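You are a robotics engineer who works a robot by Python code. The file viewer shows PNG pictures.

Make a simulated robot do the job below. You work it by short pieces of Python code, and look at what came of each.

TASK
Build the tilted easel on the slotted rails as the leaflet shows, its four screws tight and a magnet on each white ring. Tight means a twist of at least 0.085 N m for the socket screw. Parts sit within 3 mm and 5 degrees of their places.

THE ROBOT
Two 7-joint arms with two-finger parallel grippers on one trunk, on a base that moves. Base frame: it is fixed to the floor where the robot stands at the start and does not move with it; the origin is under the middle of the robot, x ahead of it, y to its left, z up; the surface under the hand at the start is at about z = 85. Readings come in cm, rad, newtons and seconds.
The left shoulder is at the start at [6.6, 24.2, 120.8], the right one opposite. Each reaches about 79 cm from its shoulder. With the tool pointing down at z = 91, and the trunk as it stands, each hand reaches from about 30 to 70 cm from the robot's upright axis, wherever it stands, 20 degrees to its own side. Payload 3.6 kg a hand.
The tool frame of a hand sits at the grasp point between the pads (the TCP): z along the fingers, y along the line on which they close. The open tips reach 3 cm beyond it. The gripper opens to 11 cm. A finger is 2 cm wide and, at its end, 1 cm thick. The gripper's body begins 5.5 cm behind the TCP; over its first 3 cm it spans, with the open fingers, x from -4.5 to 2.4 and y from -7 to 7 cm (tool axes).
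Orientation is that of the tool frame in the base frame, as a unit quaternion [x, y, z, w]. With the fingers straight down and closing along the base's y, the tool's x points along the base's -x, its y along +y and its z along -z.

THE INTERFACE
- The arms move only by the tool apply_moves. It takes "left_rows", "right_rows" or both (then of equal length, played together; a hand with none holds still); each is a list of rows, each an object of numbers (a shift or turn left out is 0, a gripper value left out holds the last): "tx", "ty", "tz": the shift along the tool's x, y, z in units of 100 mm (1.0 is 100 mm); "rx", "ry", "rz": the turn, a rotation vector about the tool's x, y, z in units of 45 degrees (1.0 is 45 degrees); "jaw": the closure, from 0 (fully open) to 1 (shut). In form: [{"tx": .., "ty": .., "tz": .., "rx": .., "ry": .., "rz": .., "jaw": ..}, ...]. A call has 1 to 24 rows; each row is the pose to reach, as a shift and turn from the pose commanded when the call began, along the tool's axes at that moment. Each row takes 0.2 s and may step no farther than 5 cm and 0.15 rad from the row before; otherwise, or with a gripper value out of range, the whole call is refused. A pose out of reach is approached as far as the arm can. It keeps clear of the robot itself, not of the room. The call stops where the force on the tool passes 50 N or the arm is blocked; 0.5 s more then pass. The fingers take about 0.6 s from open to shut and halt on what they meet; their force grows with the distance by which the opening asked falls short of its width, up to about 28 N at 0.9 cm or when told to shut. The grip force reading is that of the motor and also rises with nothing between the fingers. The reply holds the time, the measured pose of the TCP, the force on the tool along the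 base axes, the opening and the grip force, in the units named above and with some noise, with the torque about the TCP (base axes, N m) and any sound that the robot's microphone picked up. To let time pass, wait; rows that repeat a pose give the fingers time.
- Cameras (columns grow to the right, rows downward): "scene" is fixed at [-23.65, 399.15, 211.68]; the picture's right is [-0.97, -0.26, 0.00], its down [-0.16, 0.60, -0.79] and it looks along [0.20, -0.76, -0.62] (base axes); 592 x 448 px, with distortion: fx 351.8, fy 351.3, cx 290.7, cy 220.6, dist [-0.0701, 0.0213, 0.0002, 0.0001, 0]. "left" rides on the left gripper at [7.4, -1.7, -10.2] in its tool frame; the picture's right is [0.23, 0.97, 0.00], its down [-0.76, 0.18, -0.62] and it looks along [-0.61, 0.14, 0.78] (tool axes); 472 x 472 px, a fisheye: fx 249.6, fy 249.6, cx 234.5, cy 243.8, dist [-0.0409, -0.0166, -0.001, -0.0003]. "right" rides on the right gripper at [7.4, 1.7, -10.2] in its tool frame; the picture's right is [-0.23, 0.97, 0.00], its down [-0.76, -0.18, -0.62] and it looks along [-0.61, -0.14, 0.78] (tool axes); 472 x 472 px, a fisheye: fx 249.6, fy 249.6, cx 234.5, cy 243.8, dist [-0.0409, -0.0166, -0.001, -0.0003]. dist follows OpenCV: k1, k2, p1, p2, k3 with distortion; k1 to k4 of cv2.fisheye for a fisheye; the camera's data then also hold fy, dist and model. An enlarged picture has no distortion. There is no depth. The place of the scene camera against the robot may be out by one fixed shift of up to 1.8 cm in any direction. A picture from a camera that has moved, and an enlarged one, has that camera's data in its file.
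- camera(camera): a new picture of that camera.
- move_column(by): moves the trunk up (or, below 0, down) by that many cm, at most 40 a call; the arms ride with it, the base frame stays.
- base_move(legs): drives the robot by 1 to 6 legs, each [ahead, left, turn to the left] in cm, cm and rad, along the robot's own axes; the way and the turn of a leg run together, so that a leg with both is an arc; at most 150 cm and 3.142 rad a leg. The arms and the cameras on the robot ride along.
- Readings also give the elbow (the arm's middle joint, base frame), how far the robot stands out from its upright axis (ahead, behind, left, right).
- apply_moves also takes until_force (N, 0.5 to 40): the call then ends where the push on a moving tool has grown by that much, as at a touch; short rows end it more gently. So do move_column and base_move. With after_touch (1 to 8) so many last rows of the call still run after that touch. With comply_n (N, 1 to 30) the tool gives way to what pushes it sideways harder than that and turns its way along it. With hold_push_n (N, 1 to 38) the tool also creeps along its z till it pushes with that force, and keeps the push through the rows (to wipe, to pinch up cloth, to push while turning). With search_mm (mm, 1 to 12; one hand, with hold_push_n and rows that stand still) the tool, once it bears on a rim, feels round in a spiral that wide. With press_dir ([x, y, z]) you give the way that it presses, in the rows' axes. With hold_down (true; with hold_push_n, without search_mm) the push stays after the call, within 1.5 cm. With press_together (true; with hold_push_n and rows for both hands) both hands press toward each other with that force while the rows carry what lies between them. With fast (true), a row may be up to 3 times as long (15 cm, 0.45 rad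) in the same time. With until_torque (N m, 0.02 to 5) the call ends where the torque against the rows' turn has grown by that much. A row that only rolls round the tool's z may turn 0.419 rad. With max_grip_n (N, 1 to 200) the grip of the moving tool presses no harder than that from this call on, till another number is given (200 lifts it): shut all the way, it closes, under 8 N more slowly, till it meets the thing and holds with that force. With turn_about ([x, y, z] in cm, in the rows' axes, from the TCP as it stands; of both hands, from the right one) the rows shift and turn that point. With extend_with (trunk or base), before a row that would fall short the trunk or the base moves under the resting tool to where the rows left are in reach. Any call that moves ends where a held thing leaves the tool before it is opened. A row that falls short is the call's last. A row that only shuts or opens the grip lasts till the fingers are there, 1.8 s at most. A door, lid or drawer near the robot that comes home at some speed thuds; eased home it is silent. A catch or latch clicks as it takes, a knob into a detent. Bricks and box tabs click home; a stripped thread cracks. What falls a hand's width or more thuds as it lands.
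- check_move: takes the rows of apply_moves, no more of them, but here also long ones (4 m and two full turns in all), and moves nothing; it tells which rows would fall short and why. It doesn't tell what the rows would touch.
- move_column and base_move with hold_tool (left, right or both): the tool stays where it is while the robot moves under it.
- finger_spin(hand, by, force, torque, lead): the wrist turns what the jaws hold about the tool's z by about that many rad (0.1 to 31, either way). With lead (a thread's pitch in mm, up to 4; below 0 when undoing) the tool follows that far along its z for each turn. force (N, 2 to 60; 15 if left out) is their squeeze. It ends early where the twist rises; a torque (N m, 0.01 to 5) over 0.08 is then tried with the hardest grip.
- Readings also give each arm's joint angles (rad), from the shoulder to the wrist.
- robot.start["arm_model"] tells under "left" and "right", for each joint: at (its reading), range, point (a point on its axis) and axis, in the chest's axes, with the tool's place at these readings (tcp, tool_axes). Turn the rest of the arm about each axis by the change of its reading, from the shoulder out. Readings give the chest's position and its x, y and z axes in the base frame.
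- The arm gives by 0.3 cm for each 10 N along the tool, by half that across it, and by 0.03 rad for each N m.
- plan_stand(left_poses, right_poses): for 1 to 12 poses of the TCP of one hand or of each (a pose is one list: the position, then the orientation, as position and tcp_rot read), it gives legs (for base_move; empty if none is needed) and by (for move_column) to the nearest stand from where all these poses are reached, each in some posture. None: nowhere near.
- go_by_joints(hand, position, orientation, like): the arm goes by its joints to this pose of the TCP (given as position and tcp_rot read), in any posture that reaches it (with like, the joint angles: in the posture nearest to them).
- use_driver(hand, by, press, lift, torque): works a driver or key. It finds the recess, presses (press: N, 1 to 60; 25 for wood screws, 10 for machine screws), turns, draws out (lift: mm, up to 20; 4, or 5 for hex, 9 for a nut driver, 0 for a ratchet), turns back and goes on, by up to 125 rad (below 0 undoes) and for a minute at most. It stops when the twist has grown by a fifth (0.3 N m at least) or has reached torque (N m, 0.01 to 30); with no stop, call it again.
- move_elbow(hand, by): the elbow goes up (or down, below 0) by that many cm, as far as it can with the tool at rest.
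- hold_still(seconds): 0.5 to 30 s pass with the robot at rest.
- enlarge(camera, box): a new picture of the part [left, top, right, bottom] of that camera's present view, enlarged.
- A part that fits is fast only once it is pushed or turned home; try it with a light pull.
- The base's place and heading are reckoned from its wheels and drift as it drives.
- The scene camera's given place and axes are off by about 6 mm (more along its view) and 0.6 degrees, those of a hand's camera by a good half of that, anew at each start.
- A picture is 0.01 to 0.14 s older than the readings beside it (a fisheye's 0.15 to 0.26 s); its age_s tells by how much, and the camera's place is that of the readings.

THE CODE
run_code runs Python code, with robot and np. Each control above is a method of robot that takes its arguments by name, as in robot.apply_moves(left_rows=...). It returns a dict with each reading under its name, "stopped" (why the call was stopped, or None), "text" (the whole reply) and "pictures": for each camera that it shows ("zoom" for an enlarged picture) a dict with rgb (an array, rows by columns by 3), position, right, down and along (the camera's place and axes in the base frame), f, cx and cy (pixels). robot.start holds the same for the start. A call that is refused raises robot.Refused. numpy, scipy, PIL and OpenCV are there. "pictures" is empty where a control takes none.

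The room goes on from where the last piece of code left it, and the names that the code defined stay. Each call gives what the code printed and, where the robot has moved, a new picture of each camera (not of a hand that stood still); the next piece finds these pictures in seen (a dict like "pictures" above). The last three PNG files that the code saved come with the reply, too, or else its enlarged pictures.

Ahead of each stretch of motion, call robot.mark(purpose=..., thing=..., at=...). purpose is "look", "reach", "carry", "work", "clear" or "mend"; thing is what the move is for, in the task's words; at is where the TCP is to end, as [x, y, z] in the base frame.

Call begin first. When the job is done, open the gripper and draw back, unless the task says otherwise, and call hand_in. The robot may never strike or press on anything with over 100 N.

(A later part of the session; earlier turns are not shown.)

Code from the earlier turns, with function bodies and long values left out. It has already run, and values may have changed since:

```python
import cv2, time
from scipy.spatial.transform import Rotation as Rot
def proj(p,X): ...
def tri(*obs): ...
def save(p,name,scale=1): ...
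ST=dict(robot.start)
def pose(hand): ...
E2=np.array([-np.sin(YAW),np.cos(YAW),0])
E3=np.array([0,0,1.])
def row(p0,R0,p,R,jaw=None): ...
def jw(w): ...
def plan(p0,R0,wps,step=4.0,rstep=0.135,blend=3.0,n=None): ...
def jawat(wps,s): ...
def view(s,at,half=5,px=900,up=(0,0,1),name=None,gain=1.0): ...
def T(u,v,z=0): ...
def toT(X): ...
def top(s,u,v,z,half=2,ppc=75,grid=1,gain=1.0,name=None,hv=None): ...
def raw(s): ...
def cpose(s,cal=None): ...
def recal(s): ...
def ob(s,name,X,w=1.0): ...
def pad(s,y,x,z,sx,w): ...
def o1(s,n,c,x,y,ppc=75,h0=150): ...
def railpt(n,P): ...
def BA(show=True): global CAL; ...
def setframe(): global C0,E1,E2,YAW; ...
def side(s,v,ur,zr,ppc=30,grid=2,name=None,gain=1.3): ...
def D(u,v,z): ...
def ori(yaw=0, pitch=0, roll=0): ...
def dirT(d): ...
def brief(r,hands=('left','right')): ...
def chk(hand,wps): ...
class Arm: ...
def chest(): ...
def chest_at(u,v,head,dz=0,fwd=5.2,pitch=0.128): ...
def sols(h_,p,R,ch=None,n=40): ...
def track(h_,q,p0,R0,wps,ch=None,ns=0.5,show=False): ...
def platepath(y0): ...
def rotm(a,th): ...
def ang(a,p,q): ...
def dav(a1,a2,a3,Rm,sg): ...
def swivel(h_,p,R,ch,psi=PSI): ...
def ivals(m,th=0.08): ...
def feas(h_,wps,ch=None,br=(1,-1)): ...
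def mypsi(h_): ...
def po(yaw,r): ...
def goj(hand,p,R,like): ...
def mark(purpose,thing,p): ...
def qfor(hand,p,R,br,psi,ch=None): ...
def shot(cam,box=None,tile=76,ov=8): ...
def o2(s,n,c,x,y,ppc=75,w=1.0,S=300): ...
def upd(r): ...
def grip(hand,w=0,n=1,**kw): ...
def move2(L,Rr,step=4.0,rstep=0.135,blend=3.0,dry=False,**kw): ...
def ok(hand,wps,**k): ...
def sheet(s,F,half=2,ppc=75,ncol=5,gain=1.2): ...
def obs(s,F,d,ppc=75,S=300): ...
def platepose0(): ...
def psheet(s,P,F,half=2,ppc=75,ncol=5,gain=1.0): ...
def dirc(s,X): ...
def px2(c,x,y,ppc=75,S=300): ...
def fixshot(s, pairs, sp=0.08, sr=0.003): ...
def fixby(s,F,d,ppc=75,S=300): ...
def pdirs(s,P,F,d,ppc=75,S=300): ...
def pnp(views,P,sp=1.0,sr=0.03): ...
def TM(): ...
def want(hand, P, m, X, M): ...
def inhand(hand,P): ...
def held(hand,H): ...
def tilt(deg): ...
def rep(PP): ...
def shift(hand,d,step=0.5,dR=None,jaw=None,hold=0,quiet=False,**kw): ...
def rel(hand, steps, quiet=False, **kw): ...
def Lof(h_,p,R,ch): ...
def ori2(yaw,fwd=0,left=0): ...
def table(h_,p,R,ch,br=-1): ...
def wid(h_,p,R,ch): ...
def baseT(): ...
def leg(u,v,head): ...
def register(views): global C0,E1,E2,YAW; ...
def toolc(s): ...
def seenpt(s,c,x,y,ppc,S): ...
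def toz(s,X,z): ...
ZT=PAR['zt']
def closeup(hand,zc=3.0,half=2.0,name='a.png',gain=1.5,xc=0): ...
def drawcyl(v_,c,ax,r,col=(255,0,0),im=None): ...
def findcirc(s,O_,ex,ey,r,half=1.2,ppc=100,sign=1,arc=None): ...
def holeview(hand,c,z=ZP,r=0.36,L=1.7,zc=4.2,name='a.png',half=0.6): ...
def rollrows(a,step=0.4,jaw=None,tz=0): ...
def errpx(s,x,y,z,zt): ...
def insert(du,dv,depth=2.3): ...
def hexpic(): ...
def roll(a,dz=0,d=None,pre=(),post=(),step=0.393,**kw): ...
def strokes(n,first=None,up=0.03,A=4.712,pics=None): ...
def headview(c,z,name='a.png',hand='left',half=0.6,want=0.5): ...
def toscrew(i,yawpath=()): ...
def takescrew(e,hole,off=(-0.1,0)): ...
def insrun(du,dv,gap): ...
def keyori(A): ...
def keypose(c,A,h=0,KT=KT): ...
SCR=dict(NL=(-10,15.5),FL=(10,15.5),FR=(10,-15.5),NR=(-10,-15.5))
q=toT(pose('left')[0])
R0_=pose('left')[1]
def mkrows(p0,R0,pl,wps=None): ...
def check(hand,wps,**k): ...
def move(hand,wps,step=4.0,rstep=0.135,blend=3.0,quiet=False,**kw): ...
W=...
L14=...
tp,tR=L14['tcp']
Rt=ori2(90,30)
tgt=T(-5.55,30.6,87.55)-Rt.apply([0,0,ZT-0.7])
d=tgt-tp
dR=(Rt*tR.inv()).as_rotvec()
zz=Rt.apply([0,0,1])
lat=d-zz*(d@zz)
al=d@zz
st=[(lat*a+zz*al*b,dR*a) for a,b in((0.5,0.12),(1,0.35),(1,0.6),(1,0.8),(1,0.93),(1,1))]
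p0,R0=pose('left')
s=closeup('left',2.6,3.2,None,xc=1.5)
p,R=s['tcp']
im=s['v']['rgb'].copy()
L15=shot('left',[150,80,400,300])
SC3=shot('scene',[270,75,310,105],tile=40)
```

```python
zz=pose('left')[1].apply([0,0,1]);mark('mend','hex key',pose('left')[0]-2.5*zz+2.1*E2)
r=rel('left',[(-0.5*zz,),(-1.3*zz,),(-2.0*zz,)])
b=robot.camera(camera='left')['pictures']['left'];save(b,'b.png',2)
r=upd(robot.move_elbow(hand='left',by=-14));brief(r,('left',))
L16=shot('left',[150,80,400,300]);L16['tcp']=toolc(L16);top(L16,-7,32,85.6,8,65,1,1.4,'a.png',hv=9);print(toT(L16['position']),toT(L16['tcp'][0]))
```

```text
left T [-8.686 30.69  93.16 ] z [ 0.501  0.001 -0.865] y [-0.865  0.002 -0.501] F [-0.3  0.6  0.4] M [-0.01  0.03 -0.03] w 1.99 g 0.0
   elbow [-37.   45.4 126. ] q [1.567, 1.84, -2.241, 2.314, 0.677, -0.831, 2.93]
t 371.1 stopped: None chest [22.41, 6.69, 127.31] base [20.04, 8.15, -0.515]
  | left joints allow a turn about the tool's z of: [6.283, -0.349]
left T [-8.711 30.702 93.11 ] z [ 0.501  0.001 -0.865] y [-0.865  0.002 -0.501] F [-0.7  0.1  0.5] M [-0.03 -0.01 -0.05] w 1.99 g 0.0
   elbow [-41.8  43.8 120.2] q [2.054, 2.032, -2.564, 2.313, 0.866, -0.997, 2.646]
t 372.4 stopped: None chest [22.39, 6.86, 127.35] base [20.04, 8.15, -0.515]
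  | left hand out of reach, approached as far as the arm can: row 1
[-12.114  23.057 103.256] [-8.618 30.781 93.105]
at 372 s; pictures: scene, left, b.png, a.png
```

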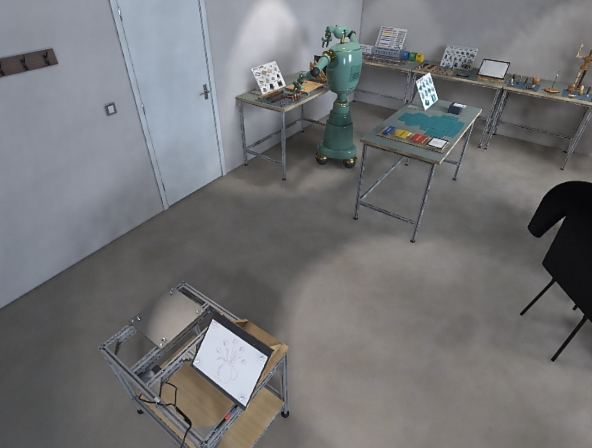

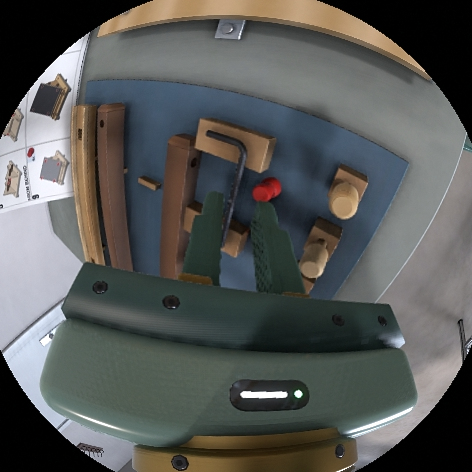

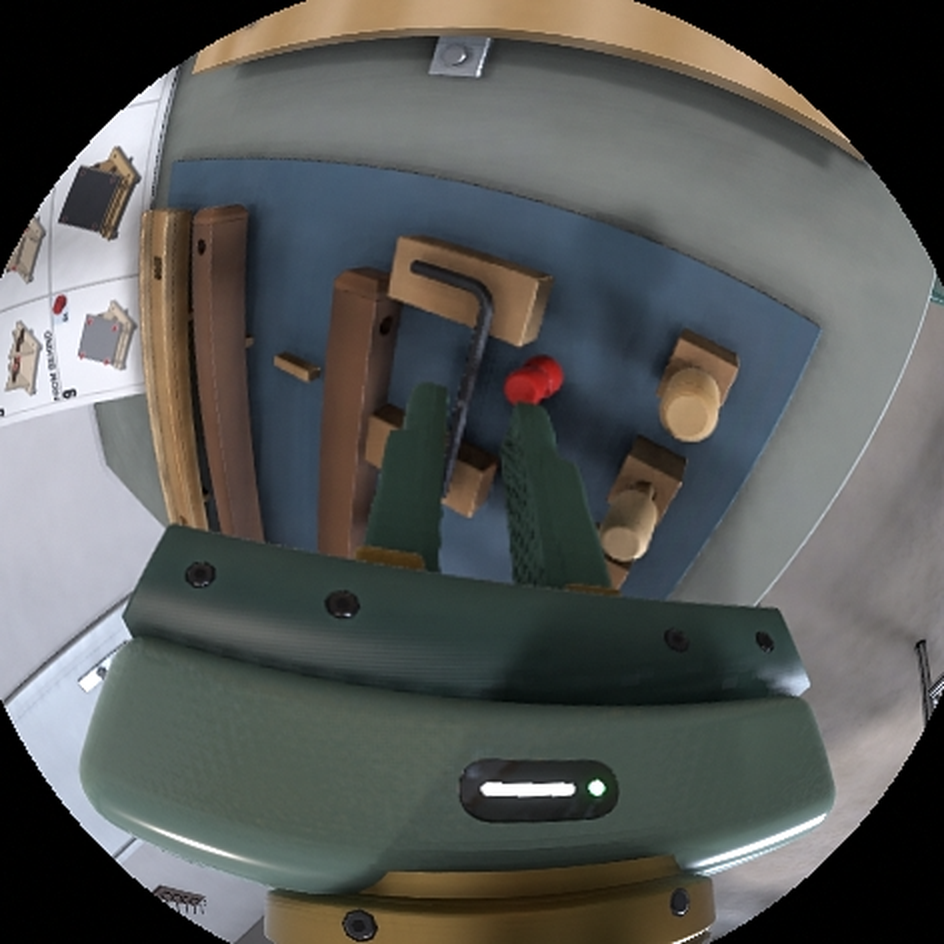

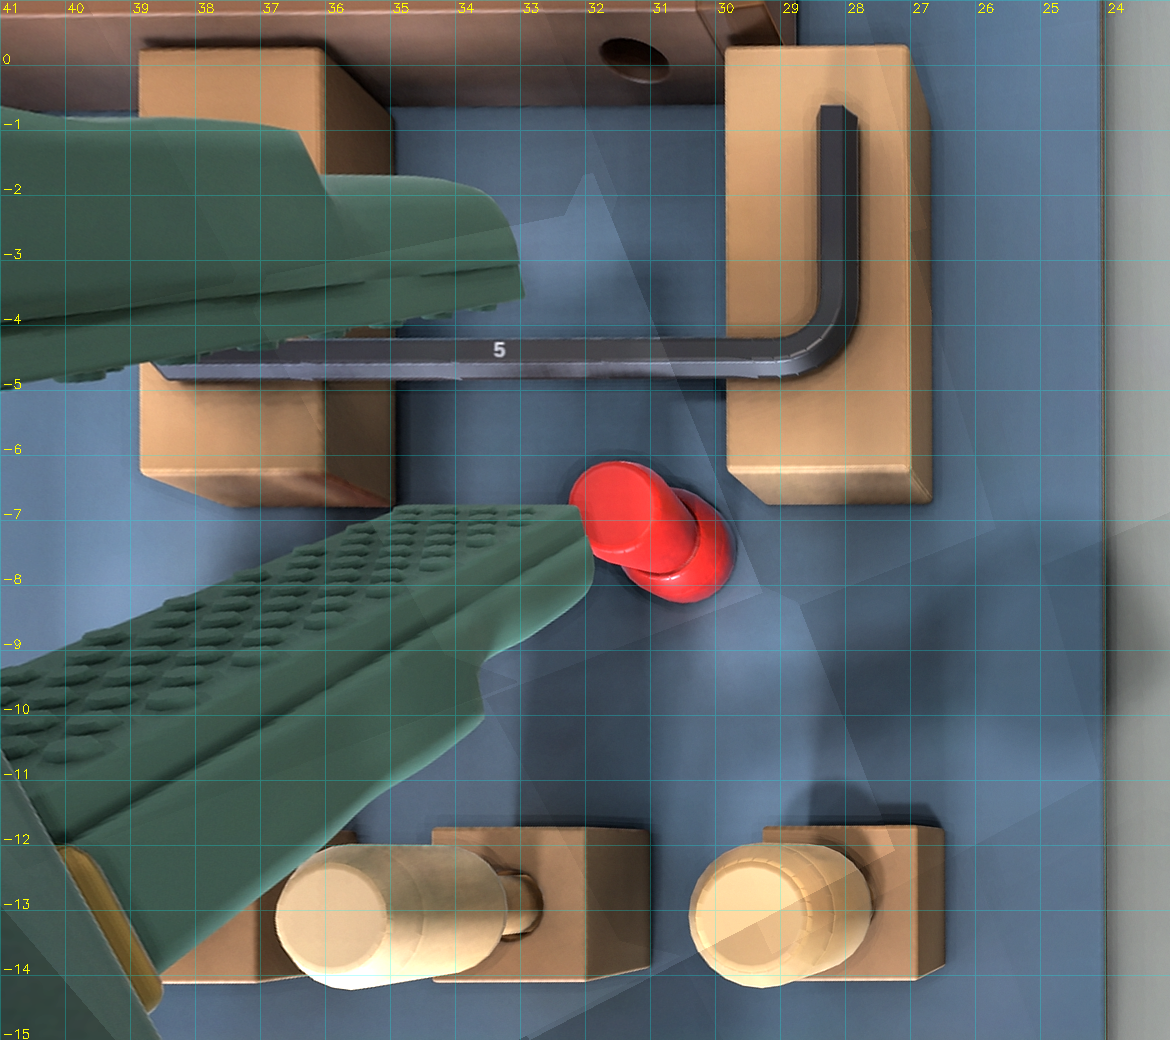

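```python
tp,tR=L16['tcp'];tgt=T(-5.43,33.0,87.7)-Rt.apply([0,0,ZT-0.7]);d=tgt-tp;pA=pose('left')[0]+d
mark('reach','hex key',tgt)
r=upd(robot.move_column(by=-6,hold_tool='left'));brief(r,('left',))
d=pA-pose('left')[0];dR=(Rt*pose('left')[1].inv()).as_rotvec();zz=Rt.apply([0,0,1]);lat=d-zz*(d@zz);al=d@zz;print(dirT(lat),al)
st=[(lat*a+zz*al*b,dR*a,jw(1.6)) for a,b in((0.3,0.0),(0.7,0.05),(1,0.15),(1,0.3),(1,0.45))]
p0,R0=pose('left');tx=robot.check_move(left_rows=[row(p0,R0,p0+s_[0],Rot.from_rotvec(s_[1])*R0) for s_ in st+[(d,dR)]])['text'];print(tx)
if 'every row' in tx:
    r=rel('left',st,until_force=4)
    L17=shot('left',[170,100,340,270]);L17['tcp']=toolc(L17);top(L17,-6,32,87.95,5,100,1,1.4,'a.png',hv=6);print(toT(L17['position']),toT(L17['tcp'][0]))
```

```text
left T [-8.655 30.723 93.18 ] z [ 0.501  0.001 -0.865] y [-0.865  0.002 -0.501] F [ 0.9  0.2 -1.4] M [-0.01  0.02  0.  ] w 1.99 g 0.1
   elbow [-43.2  43.7 116.2] q [1.92, 2.124, -2.218, 2.463, 1.107, -1.122, 2.573]
t 374.0 stopped: None chest [23.87, 5.99, 121.37] base [20.04, 8.15, -0.515]
[-0.022  2.197 -0.013] 4.171717276535782
every row is in reach
left T [-7.761 32.794 91.63 ] z [ 0.5    0.002 -0.866] y [-0.866  0.002 -0.5  ] F [ 0.6 -0.3  0. ] M [-0.05 -0.02 -0.02] w 1.58 g 0.1
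   elbow [-42.9  43.7 115.9] q [1.958, 2.112, -2.285, 2.353, 1.093, -1.04, 2.48]
t 375.9 stopped: None chest [23.78, 6.0, 121.75] base [20.04, 8.15, -0.515]
  | left joints allow a turn about the tool's z of: [6.283, -0.698]
[-11.09   25.123 101.615] [-7.584 32.861 91.479]
at 376 s; pictures: scene, right, left, a.png
```

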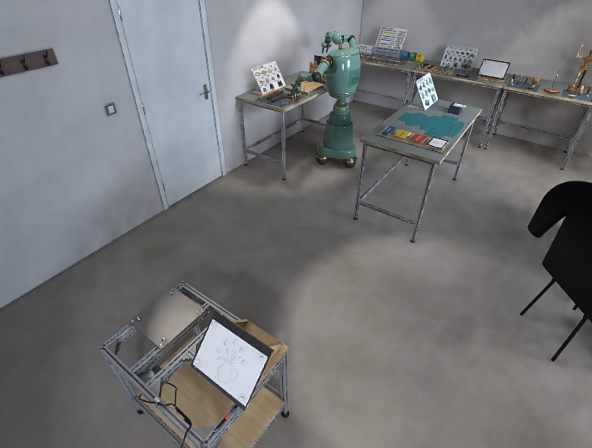

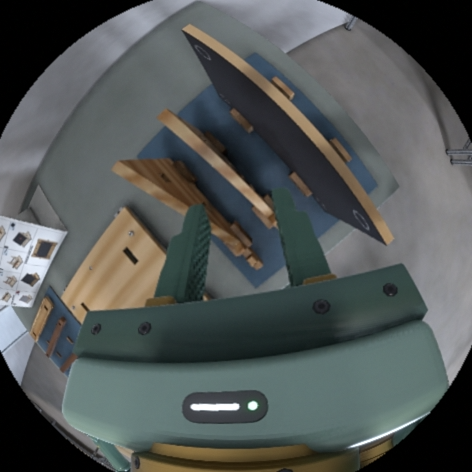

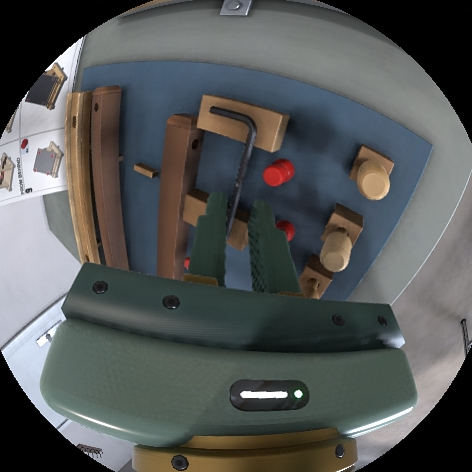

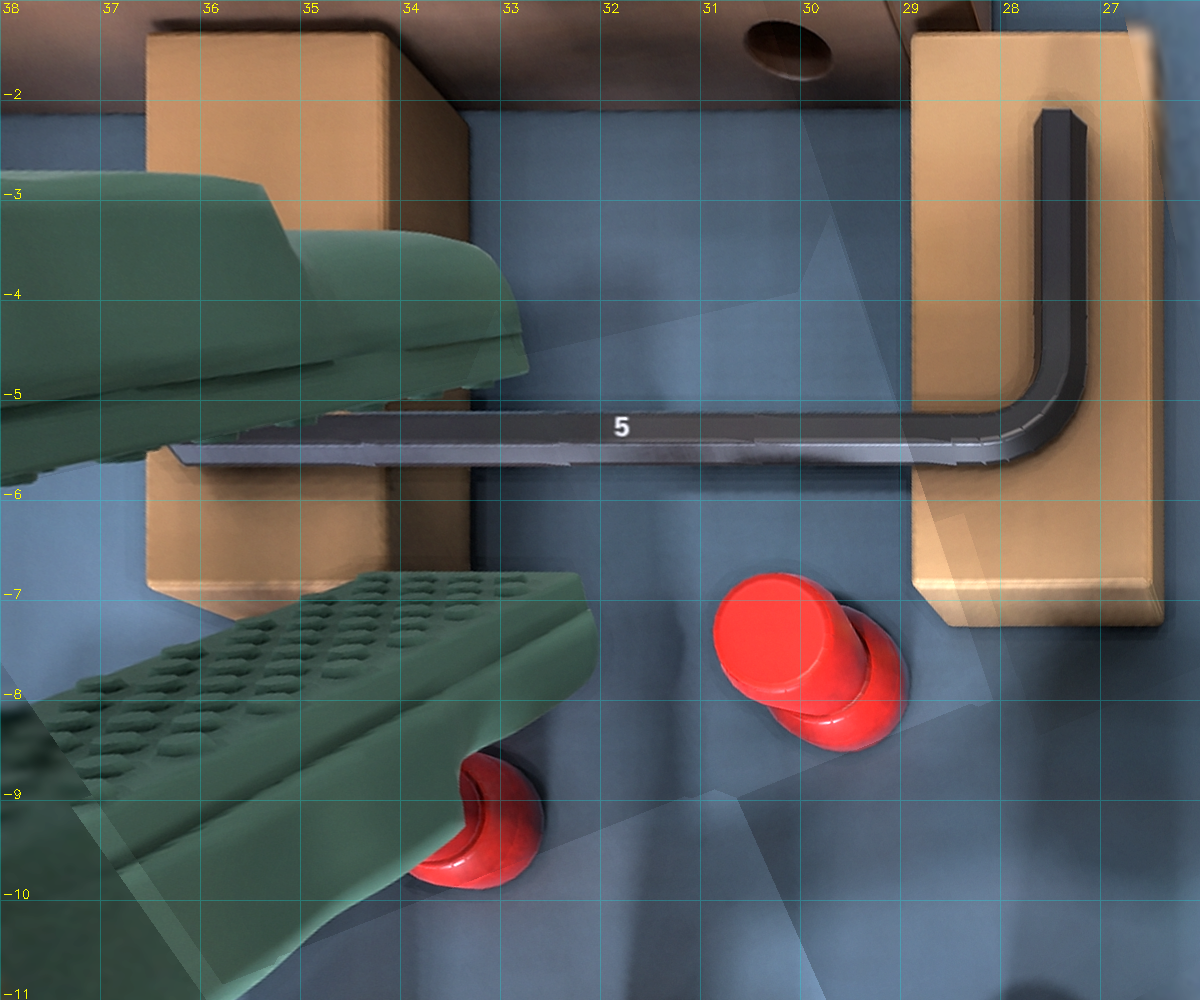

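```python
KD=0.55
tp,tR=L17['tcp'];tgt=T(-5.11,32.9,87.3)-Rt.apply([0,0,ZT-KD]);d=tgt-tp;lat=d-zz*(d@zz);al=d@zz;print(dirT(lat),al)
r=rel('left',[(lat*a+zz*al*b,) for a,b in((1,0.2),(1,0.45),(1,0.7),(1,0.9),(1,1))],until_force=4)
def keyline(s,xb=5.4,KD=KD,name='a.png'):
    p,R=s['tcp'];im=s['v']['rgb'].copy()
    cv2.polylines(im,[proj(s['v'],[p+R.apply(x) for x in([-3,0,ZT-KD],[xb,0,ZT-KD],[xb,-0.866*3.35,ZT-KD+0.5*3.35])]).astype(np.int32)],False,(255,0,0),1,cv2.LINE_AA);save(im,name)
s=closeup('left',2.6,4.0,None,xc=2.8);keyline(s)
```

```text
[0.046 0.039 0.027] 2.5699195922306948
left T [-6.38  32.846 89.32 ] z [ 0.5    0.002 -0.866] y [-0.866  0.002 -0.5  ] F [-0.5 -0.5  0.1] M [0.   0.   0.02] w 1.58 g 0.1
   elbow [-40.9  43.9 115.6] q [2.002, 2.042, -2.389, 2.279, 1.012, -0.974, 2.522]
t 377.3 stopped: None chest [23.79, 5.99, 121.75] base [20.04, 8.15, -0.515]
  | left joints allow a turn about the tool's z of: [6.283, -0.698]
at 377 s; pictures: scene, left, a.png
```

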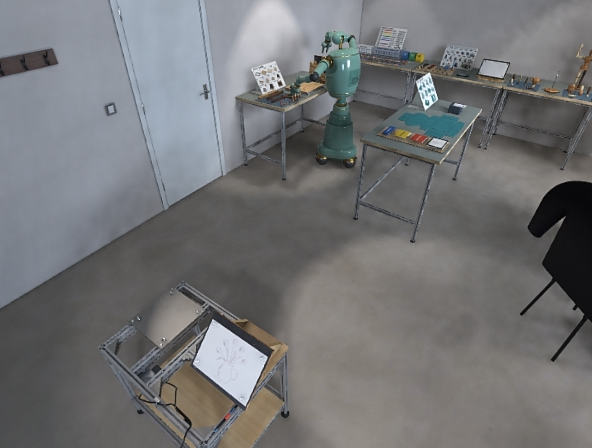

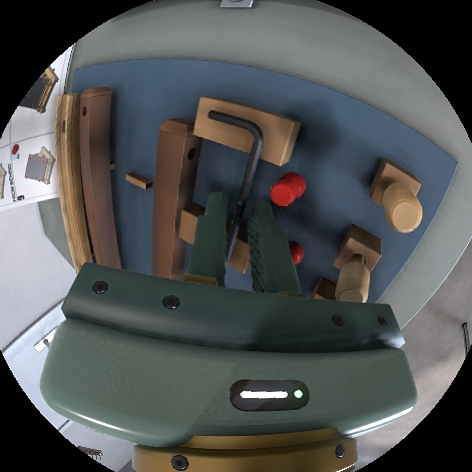

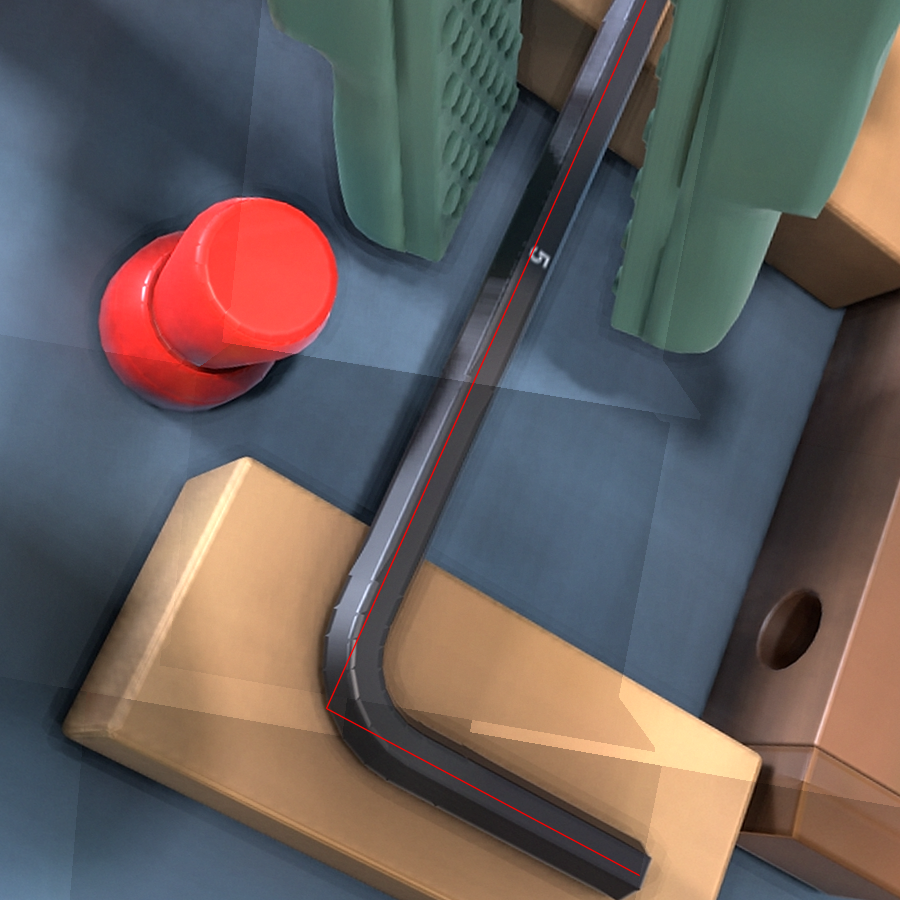

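```python
KEYHOME=(toT(pose('left')[0]),)
r=upd(robot.apply_moves(left_rows=[{'jaw':1.0}],max_grip_n=200));brief(r,('left',))
s=closeup('left',2.6,4.0,None,xc=2.8);keyline(s,name='b.png')
if 0.25<ST['left_grip_width']<0.7:
    mark('carry','hex key',pose('left')[0]+10*E3)
    r=upd(robot.move_column(by=10));brief(r,('left',))
    s=closeup('left',2.6,4.0,None,xc=2.8);keyline(s)
```

```text
left T [-6.375 32.806 89.31 ] z [ 0.504 -0.    -0.864] y [-0.864 -0.001 -0.504] F [ 0.1 -0.3  0.6] M [-0.01 -0.01  0.  ] w 0.41 g 27.7
   elbow [-40.9  43.9 115.6] q [2.002, 2.044, -2.389, 2.279, 1.011, -0.967, 2.519]
t 378.1 stopped: None chest [23.78, 5.99, 121.75] base [20.04, 8.15, -0.515]
  | left joints allow a turn about the tool's z of: [6.283, -0.698]
left T [-6.415 32.94  99.26 ] z [ 0.504 -0.    -0.864] y [-0.864 -0.001 -0.504] F [-0.8 -0.3  0.7] M [-0.    0.01  0.03] w 0.41 g 28.3
   elbow [-35.4  45.2 133.2] q [1.047, 1.794, -1.698, 2.236, 0.798, -0.719, 2.882]
t 380.0 stopped: None chest [21.77, 7.1, 131.37] base [20.04, 8.14, -0.515]
at 380 s; pictures: scene, right, left, b.png, a.png
```

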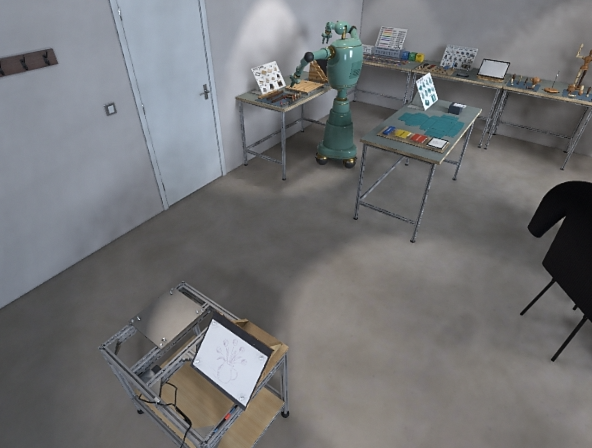

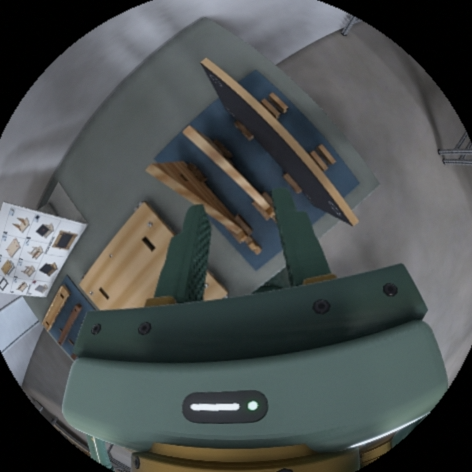

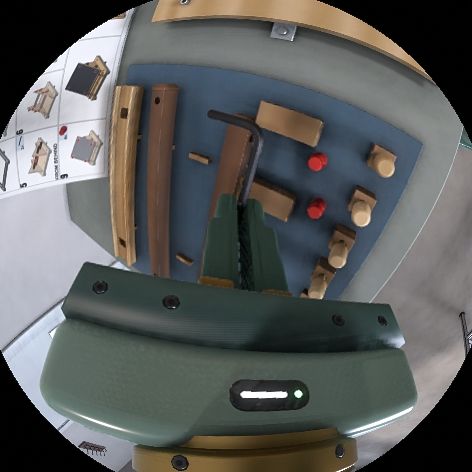

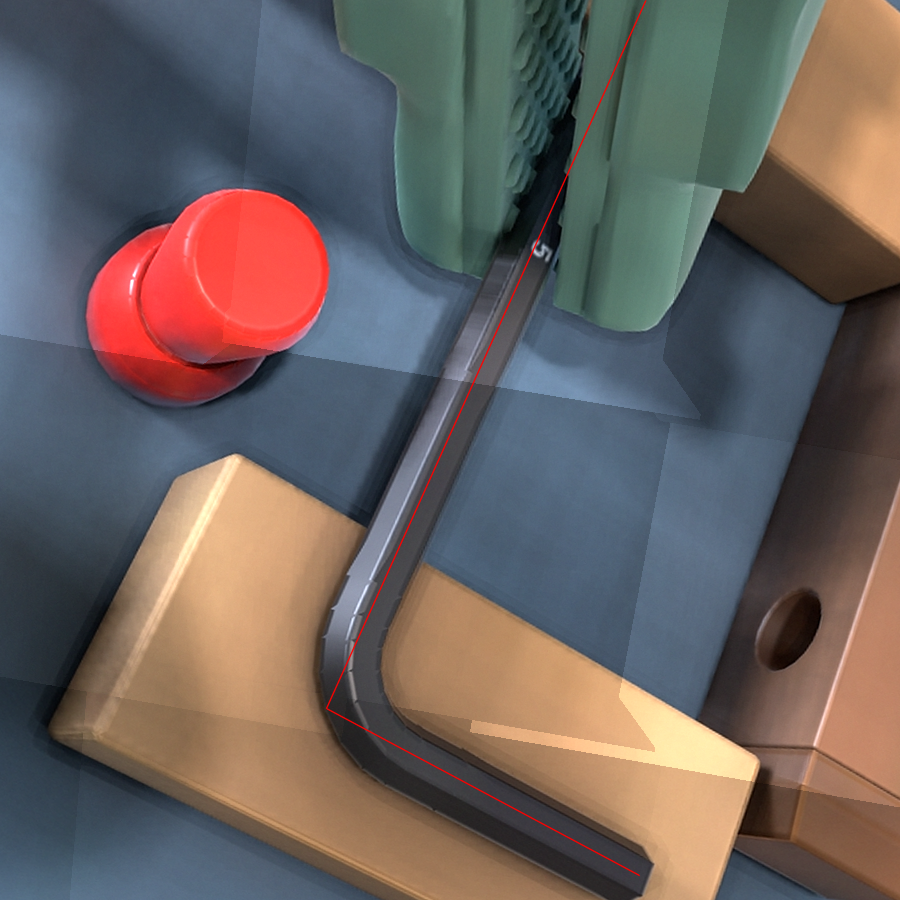

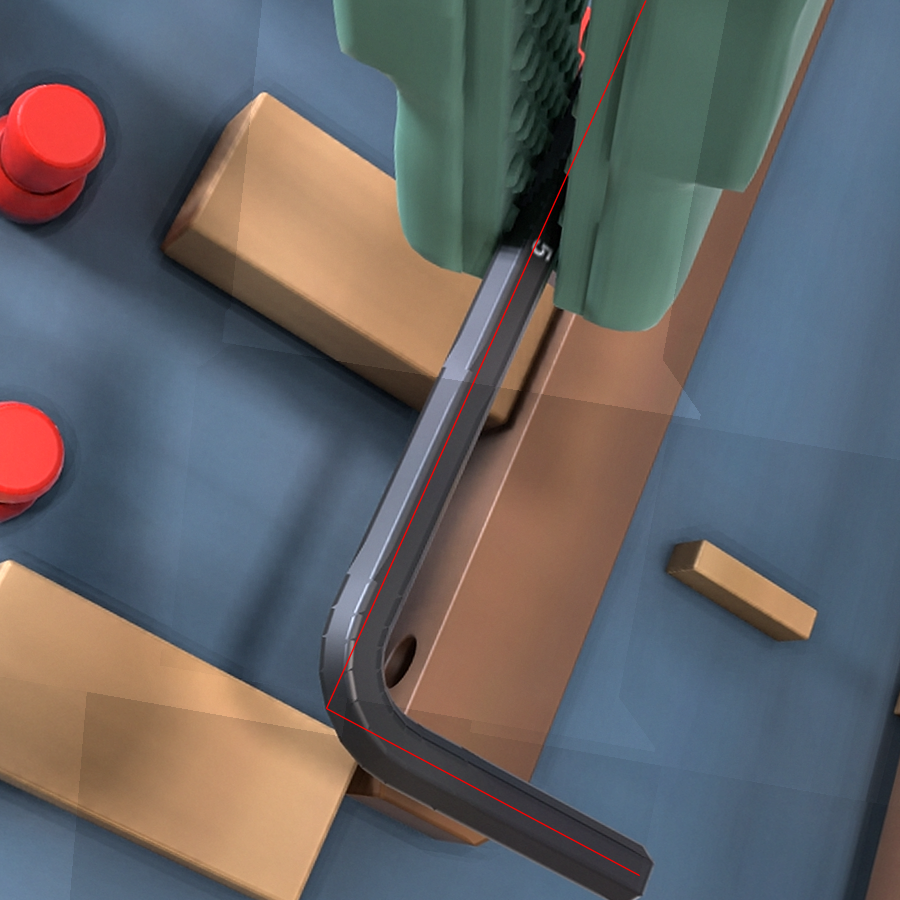

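```python
KT=np.array([5.42,-2.95,3.95]);OFF=(-0.2,0)
def keypose(c,A,h=0): R=keyori(A);return T(c[0]+OFF[0],c[1]+OFF[1],89.85+h)-R.apply(KT),R
print((keyori(-58).inv()*ori(-148,0,60)).magnitude())
for n,A in(('FL',-58),('FL',1),('FR',-25),('NR',-60),('NL',-41),('NL',-101)):
    for dA in(0,-35): print(n,A+dA,end=' ');feas('left',[keypose(SCR[n],A+dA)],br=(-1,))
pk,Rk=keypose(SCR['FL'],-58,1.3)
W=[(T(-3,29,101),ori2(40,27)),(T(1,24,102),ori2(-30,20)),(T(3,19,102),ori(-100,0,25)),(T(4,15,100),ori(-140,0,50)),(pk+1.5*E3,Rk),(pk,Rk)]
if ok('left',W,blend=1.5,rstep=0.145):
    mark('carry','hex key',keypose(SCR['FL'],-58,-0.3)[0]);move('left',W,blend=1.5,rstep=0.145)
```

```text
1.2702171670471485e-05
FL -58 [ 4. 14. 94.] L44  -1:[(-45, 90), (115, 130)][ 1.7 -1.5 -2.3]
FL -93 [ 4. 18. 94.] L54  -1:[(0, 75), (130, 140)][ 2.2 -2.3 -2.4]
FL 1 [ 8. 10. 94.] L39  -1:[(-20, 125)][-0.  -1.  -0.8]
FL -34 [ 5. 12. 94.] L40  -1:[(-25, 125)][ 1.1 -1.  -2. ]
FR -25 [  6. -20.  94.] L47  -1:[(-15, 130)][ 0.1 -1.3  0.3]
FR -60 [  4. -17.  94.] L45  -1:[(-20, 130)][ 0.5 -0.5 -1. ]
NR -60 [-16. -17.  94.] L34  -1:[(-40, 110)][ 0.5 -0.9 -1.9]
NR -95 [-15. -13.  94.] L37  -1:[(-25, 125)][ 1.5 -1.6 -2.2]
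NL -41 [-15.  13.  94.] L30  -1:[(15, 145)][ 1.6 -1.3 -2.5]
NL -76 [-16.  16.  94.] L36  -1:[(10, 85), (115, 115)][ 2.2 -2.2 -2.3]
NL -101 [-15.  18.  94.] L42  -1:[(30, 80)][ 2.4 -2.1 -2.5]
NL -136 [-13.  21.  94.] L48  -1:[(70, 80)][ 2.7 -2.3 -2.8]
32 every row is in reach
left T [ 3.958 14.135 95.78 ] z [ 0.457 -0.736 -0.499] y [ 0.272 -0.419  0.866] F [-1.1  0.2 -0.1] M [ 0.01  0.01 -0.03] w 0.41 g 28.2
   elbow [-25.9  41.5 120.2] q [0.45, 1.223, -1.009, 1.738, 2.562, -0.349, -3.016]
t 387.4 stopped: None chest [21.84, 7.17, 131.46] base [20.04, 8.15, -0.515]
  | left joints allow a turn about the tool's z of: [0.524, -6.283]
at 387 s; pictures: scene, left
```

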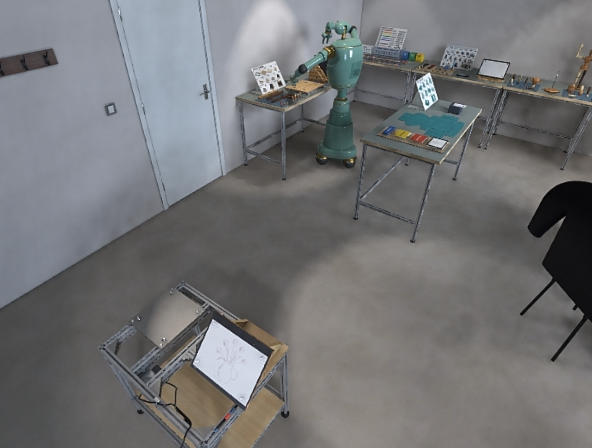

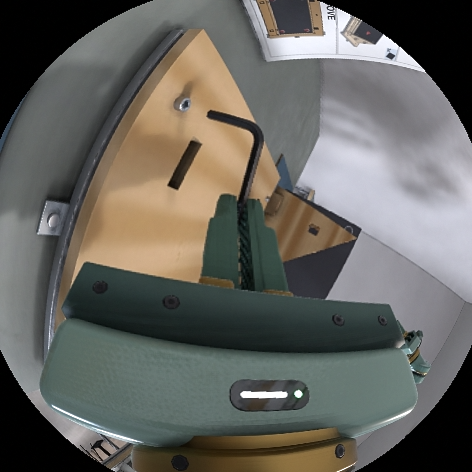

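```python
r=upd(robot.move_elbow(hand='left',by=-13));brief(r,('left',))
def keyviews(c,name='a.png',half=2.2):
    X=T(c[0]+OFF[0],c[1]+OFF[1],90.3);out=[]
    for cam in('left','right'):
        b=dict(robot.camera(camera=cam)['pictures'][cam]);b['cam']=cam;raw(b);recal(b);q=proj(b,X);w=max(38,half/np.linalg.norm(X-b['position'])*300)
        s=shot(cam,[q[0]-w,q[1]-w,q[0]+w,q[1]+w],tile=76 if w>40 else int(2*w));s['tcp']=toolc(s);s['v']=view(s,X,half,880,gain=1.3);out.append(s)
    save(np.hstack([s['v']['rgb'] for s in out]),name);return out
sl,sr=keyviews(SCR['FL']);p,R=sl['tcp'];print(toT(p+R.apply(KT)),proj(sl['v'],p+R.apply(KT)),proj(sr['v'],p+R.apply(KT)),toT(sr['position']))
```

```text
left T [ 3.908 14.127 95.77 ] z [ 0.459 -0.735 -0.499] y [ 0.265 -0.423  0.867] F [ 0.2  0.2 -0.8] M [-0.01  0.01  0.02] w 0.41 g 28.1
   elbow [-32.9  34.  107. ] q [-0.052, 0.686, -0.005, 1.744, 1.822, -1.052, -2.347]
t 389.2 stopped: None chest [21.8, 7.13, 131.32] base [20.04, 8.15, -0.515]
[ 9.584 15.542 91.078] [477.834 321.84 ] [395.118 324.269] [ -0.15  -41.021 143.714]
at 389 s; pictures: scene, a.png
```

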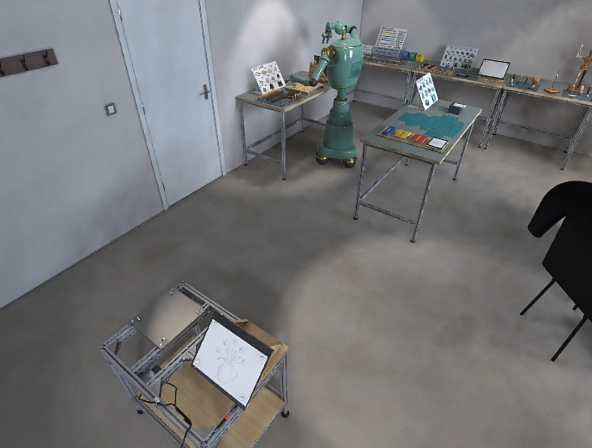

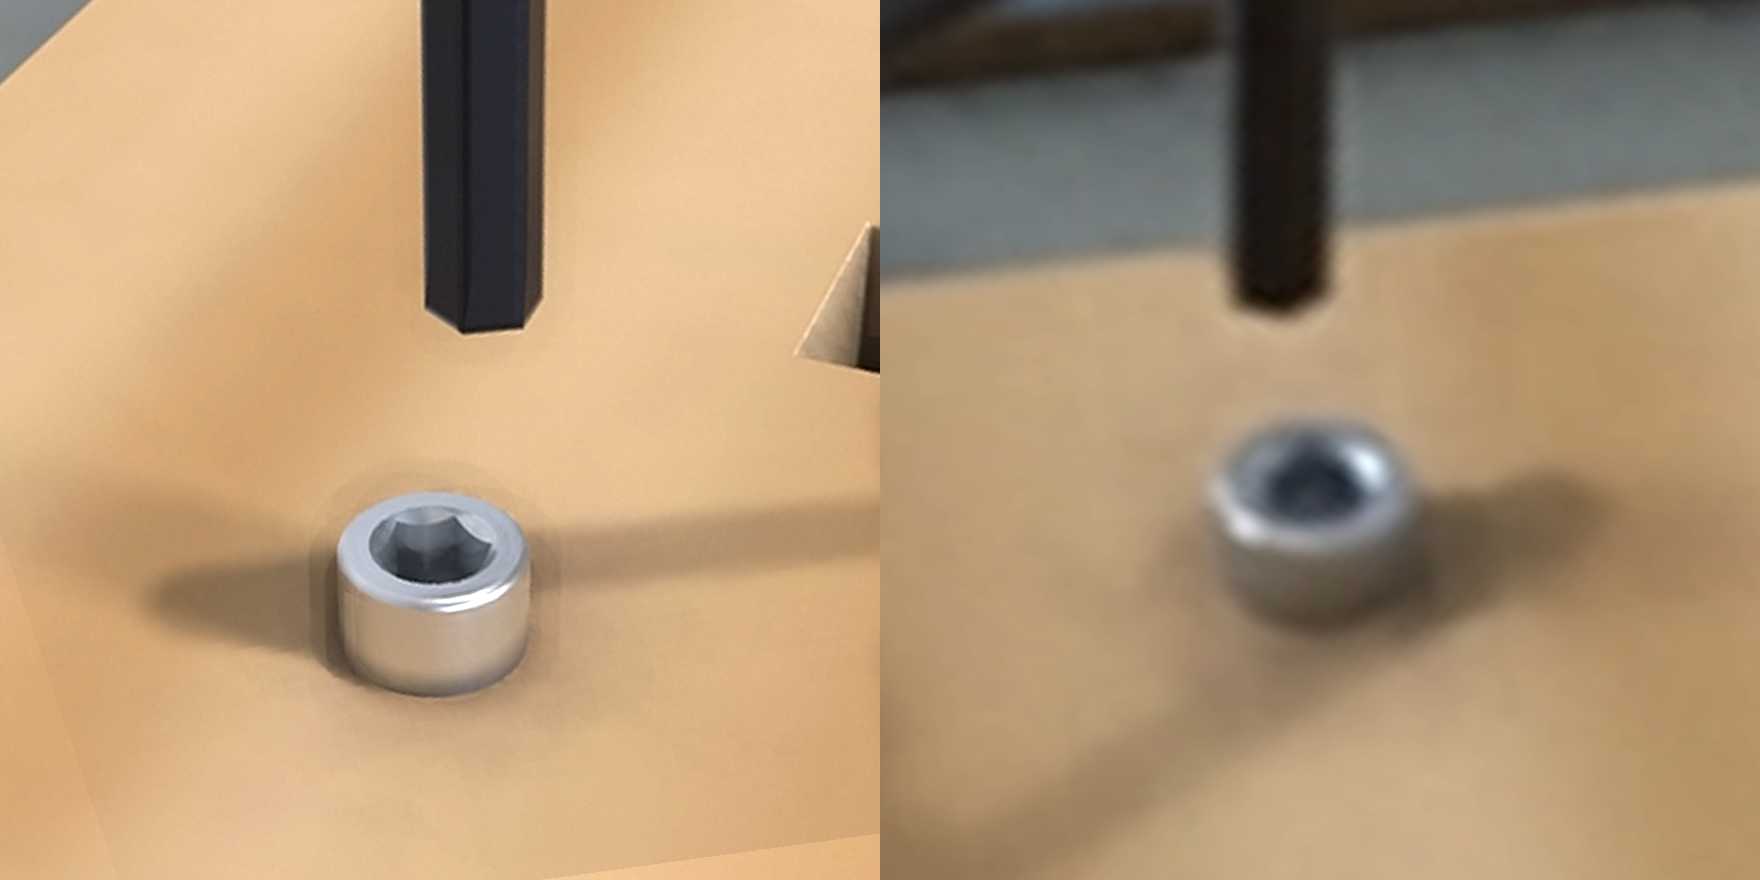

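```python
def reloff(sl,sr,tl,hl,tr_,hr):
    a,e1=tri((sl['v'],*tl),(sr['v'],tr_[0]-880,tr_[1]));b,e2=tri((sl['v'],*hl),(sr['v'],hr[0]-880,hr[1]));p,R=sl['tcp']
    print('tip',toT(a),e1,'socket',toT(b),e2,'offset',dirT(b-a),'tip in tool',R.inv().apply(a-p));return b-a
d=reloff(sl,sr,(484.5,301),(434,545),(1281,284),(1311,480))
d=d+0.3*E3
r=rel('left',[(d*[0.7,0.7,0.3],),(d*[1,1,0.75],),(d,)],until_force=3)
sl,sr=keyviews(SCR['FL'])
```

```text
tip [ 9.577 15.606 91.261] [0.052 0.052] socket [ 9.77  15.716 89.813] [0.027 0.027] offset [ 0.192  0.11  -1.448] tip in tool [ 5.448 -2.82   3.809]
left T [ 4.22 14.32 94.56] z [ 0.458 -0.738 -0.496] y [ 0.264 -0.42   0.868] F [0.9 0.1 0. ] M [0.01 0.01 0.01] w 0.41 g 27.9
   elbow [-32.9  33.5 106.8] q [-0.038, 0.667, -0.016, 1.7, 1.833, -1.052, -2.391]
t 390.2 stopped: None chest [21.79, 7.13, 131.32] base [20.04, 8.15, -0.515]
  | left joints allow a turn about the tool's z of: [0.698, -6.283]
at 390 s; pictures: scene, left, a.png
```

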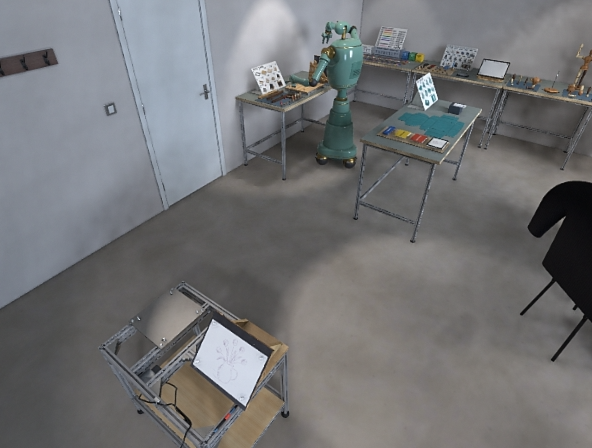

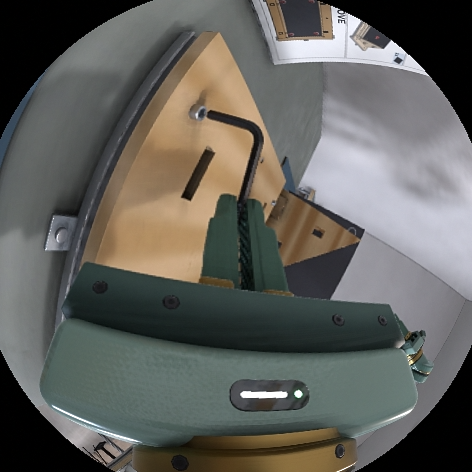

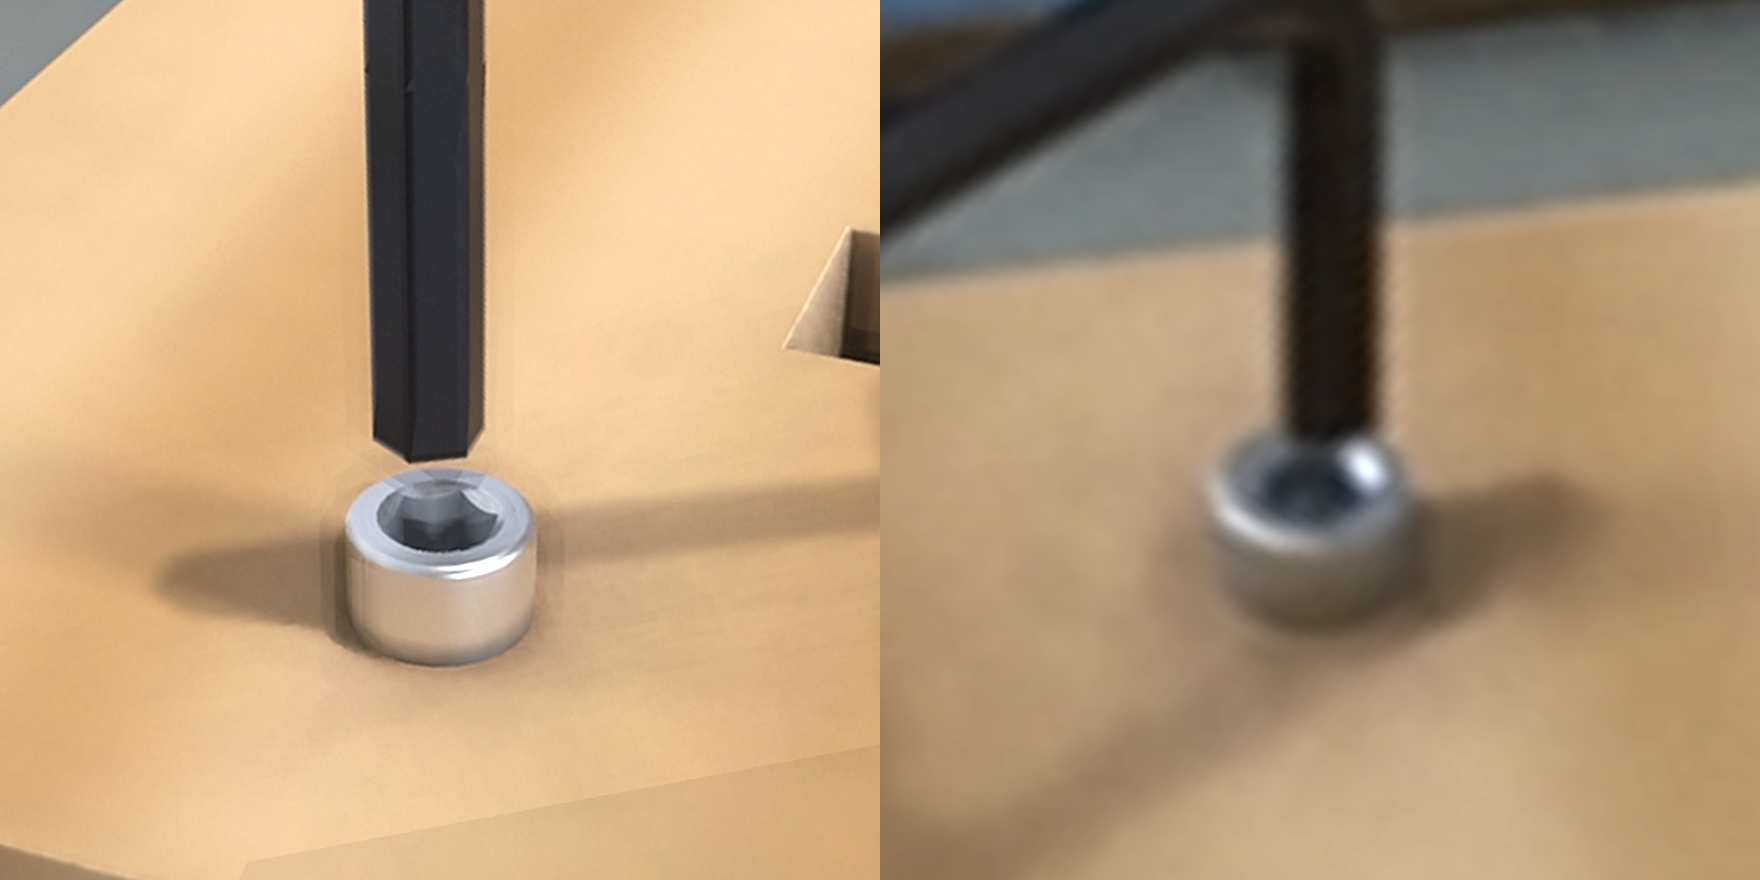

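```python
d=reloff(sl,sr,(429,434),(440,515),(1332,413),(1311,480));KT=np.array([5.44,-2.85,3.85])
z0=pose('left')[0][2];mark('work','screw',pose('left')[0]+d-0.3*E3)
r=rel('left',[(d*[0.9,0.9,0]-z*E3,) for z in np.arange(0.05,1.1,0.12)],until_force=3);print('went',z0-pose('left')[0][2])
sl,sr=keyviews(SCR['FL'])
```

```text
tip [ 9.852 15.581 90.382] [0.028 0.028] socket [ 9.766 15.607 89.924] [0.01 0.01] offset [-0.086  0.026 -0.458] tip in tool [ 5.457 -2.838  3.649]
left T [ 4.127 14.424 94.18 ] z [ 0.459 -0.737 -0.496] y [ 0.262 -0.421  0.869] F [-0.9 -0.1  1.4] M [-0.05 -0.04  0.01] w 0.41 g 28.1
   elbow [-33.   33.  106.3] q [-0.038, 0.66, -0.016, 1.686, 1.836, -1.052, -2.412]
t 392.0 stopped: stopped in row 7 (left hand): the force on the tool changed by as much as was asked; the commanded pose now lies on the row's line, as far along as the tool got chest [21.76, 7.12, 131.32] base [20.04, 8.15, -0.515]
  | left joints allow a turn about the tool's z of: [0.524, -6.283]
  | stopped in row 7 (left hand): the force on the tool changed by as much as was asked; the commanded pose now lies on the row's line, as far along as the tool got
went 0.37999999999999545
at 392 s; pictures: scene, left, a.png
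```

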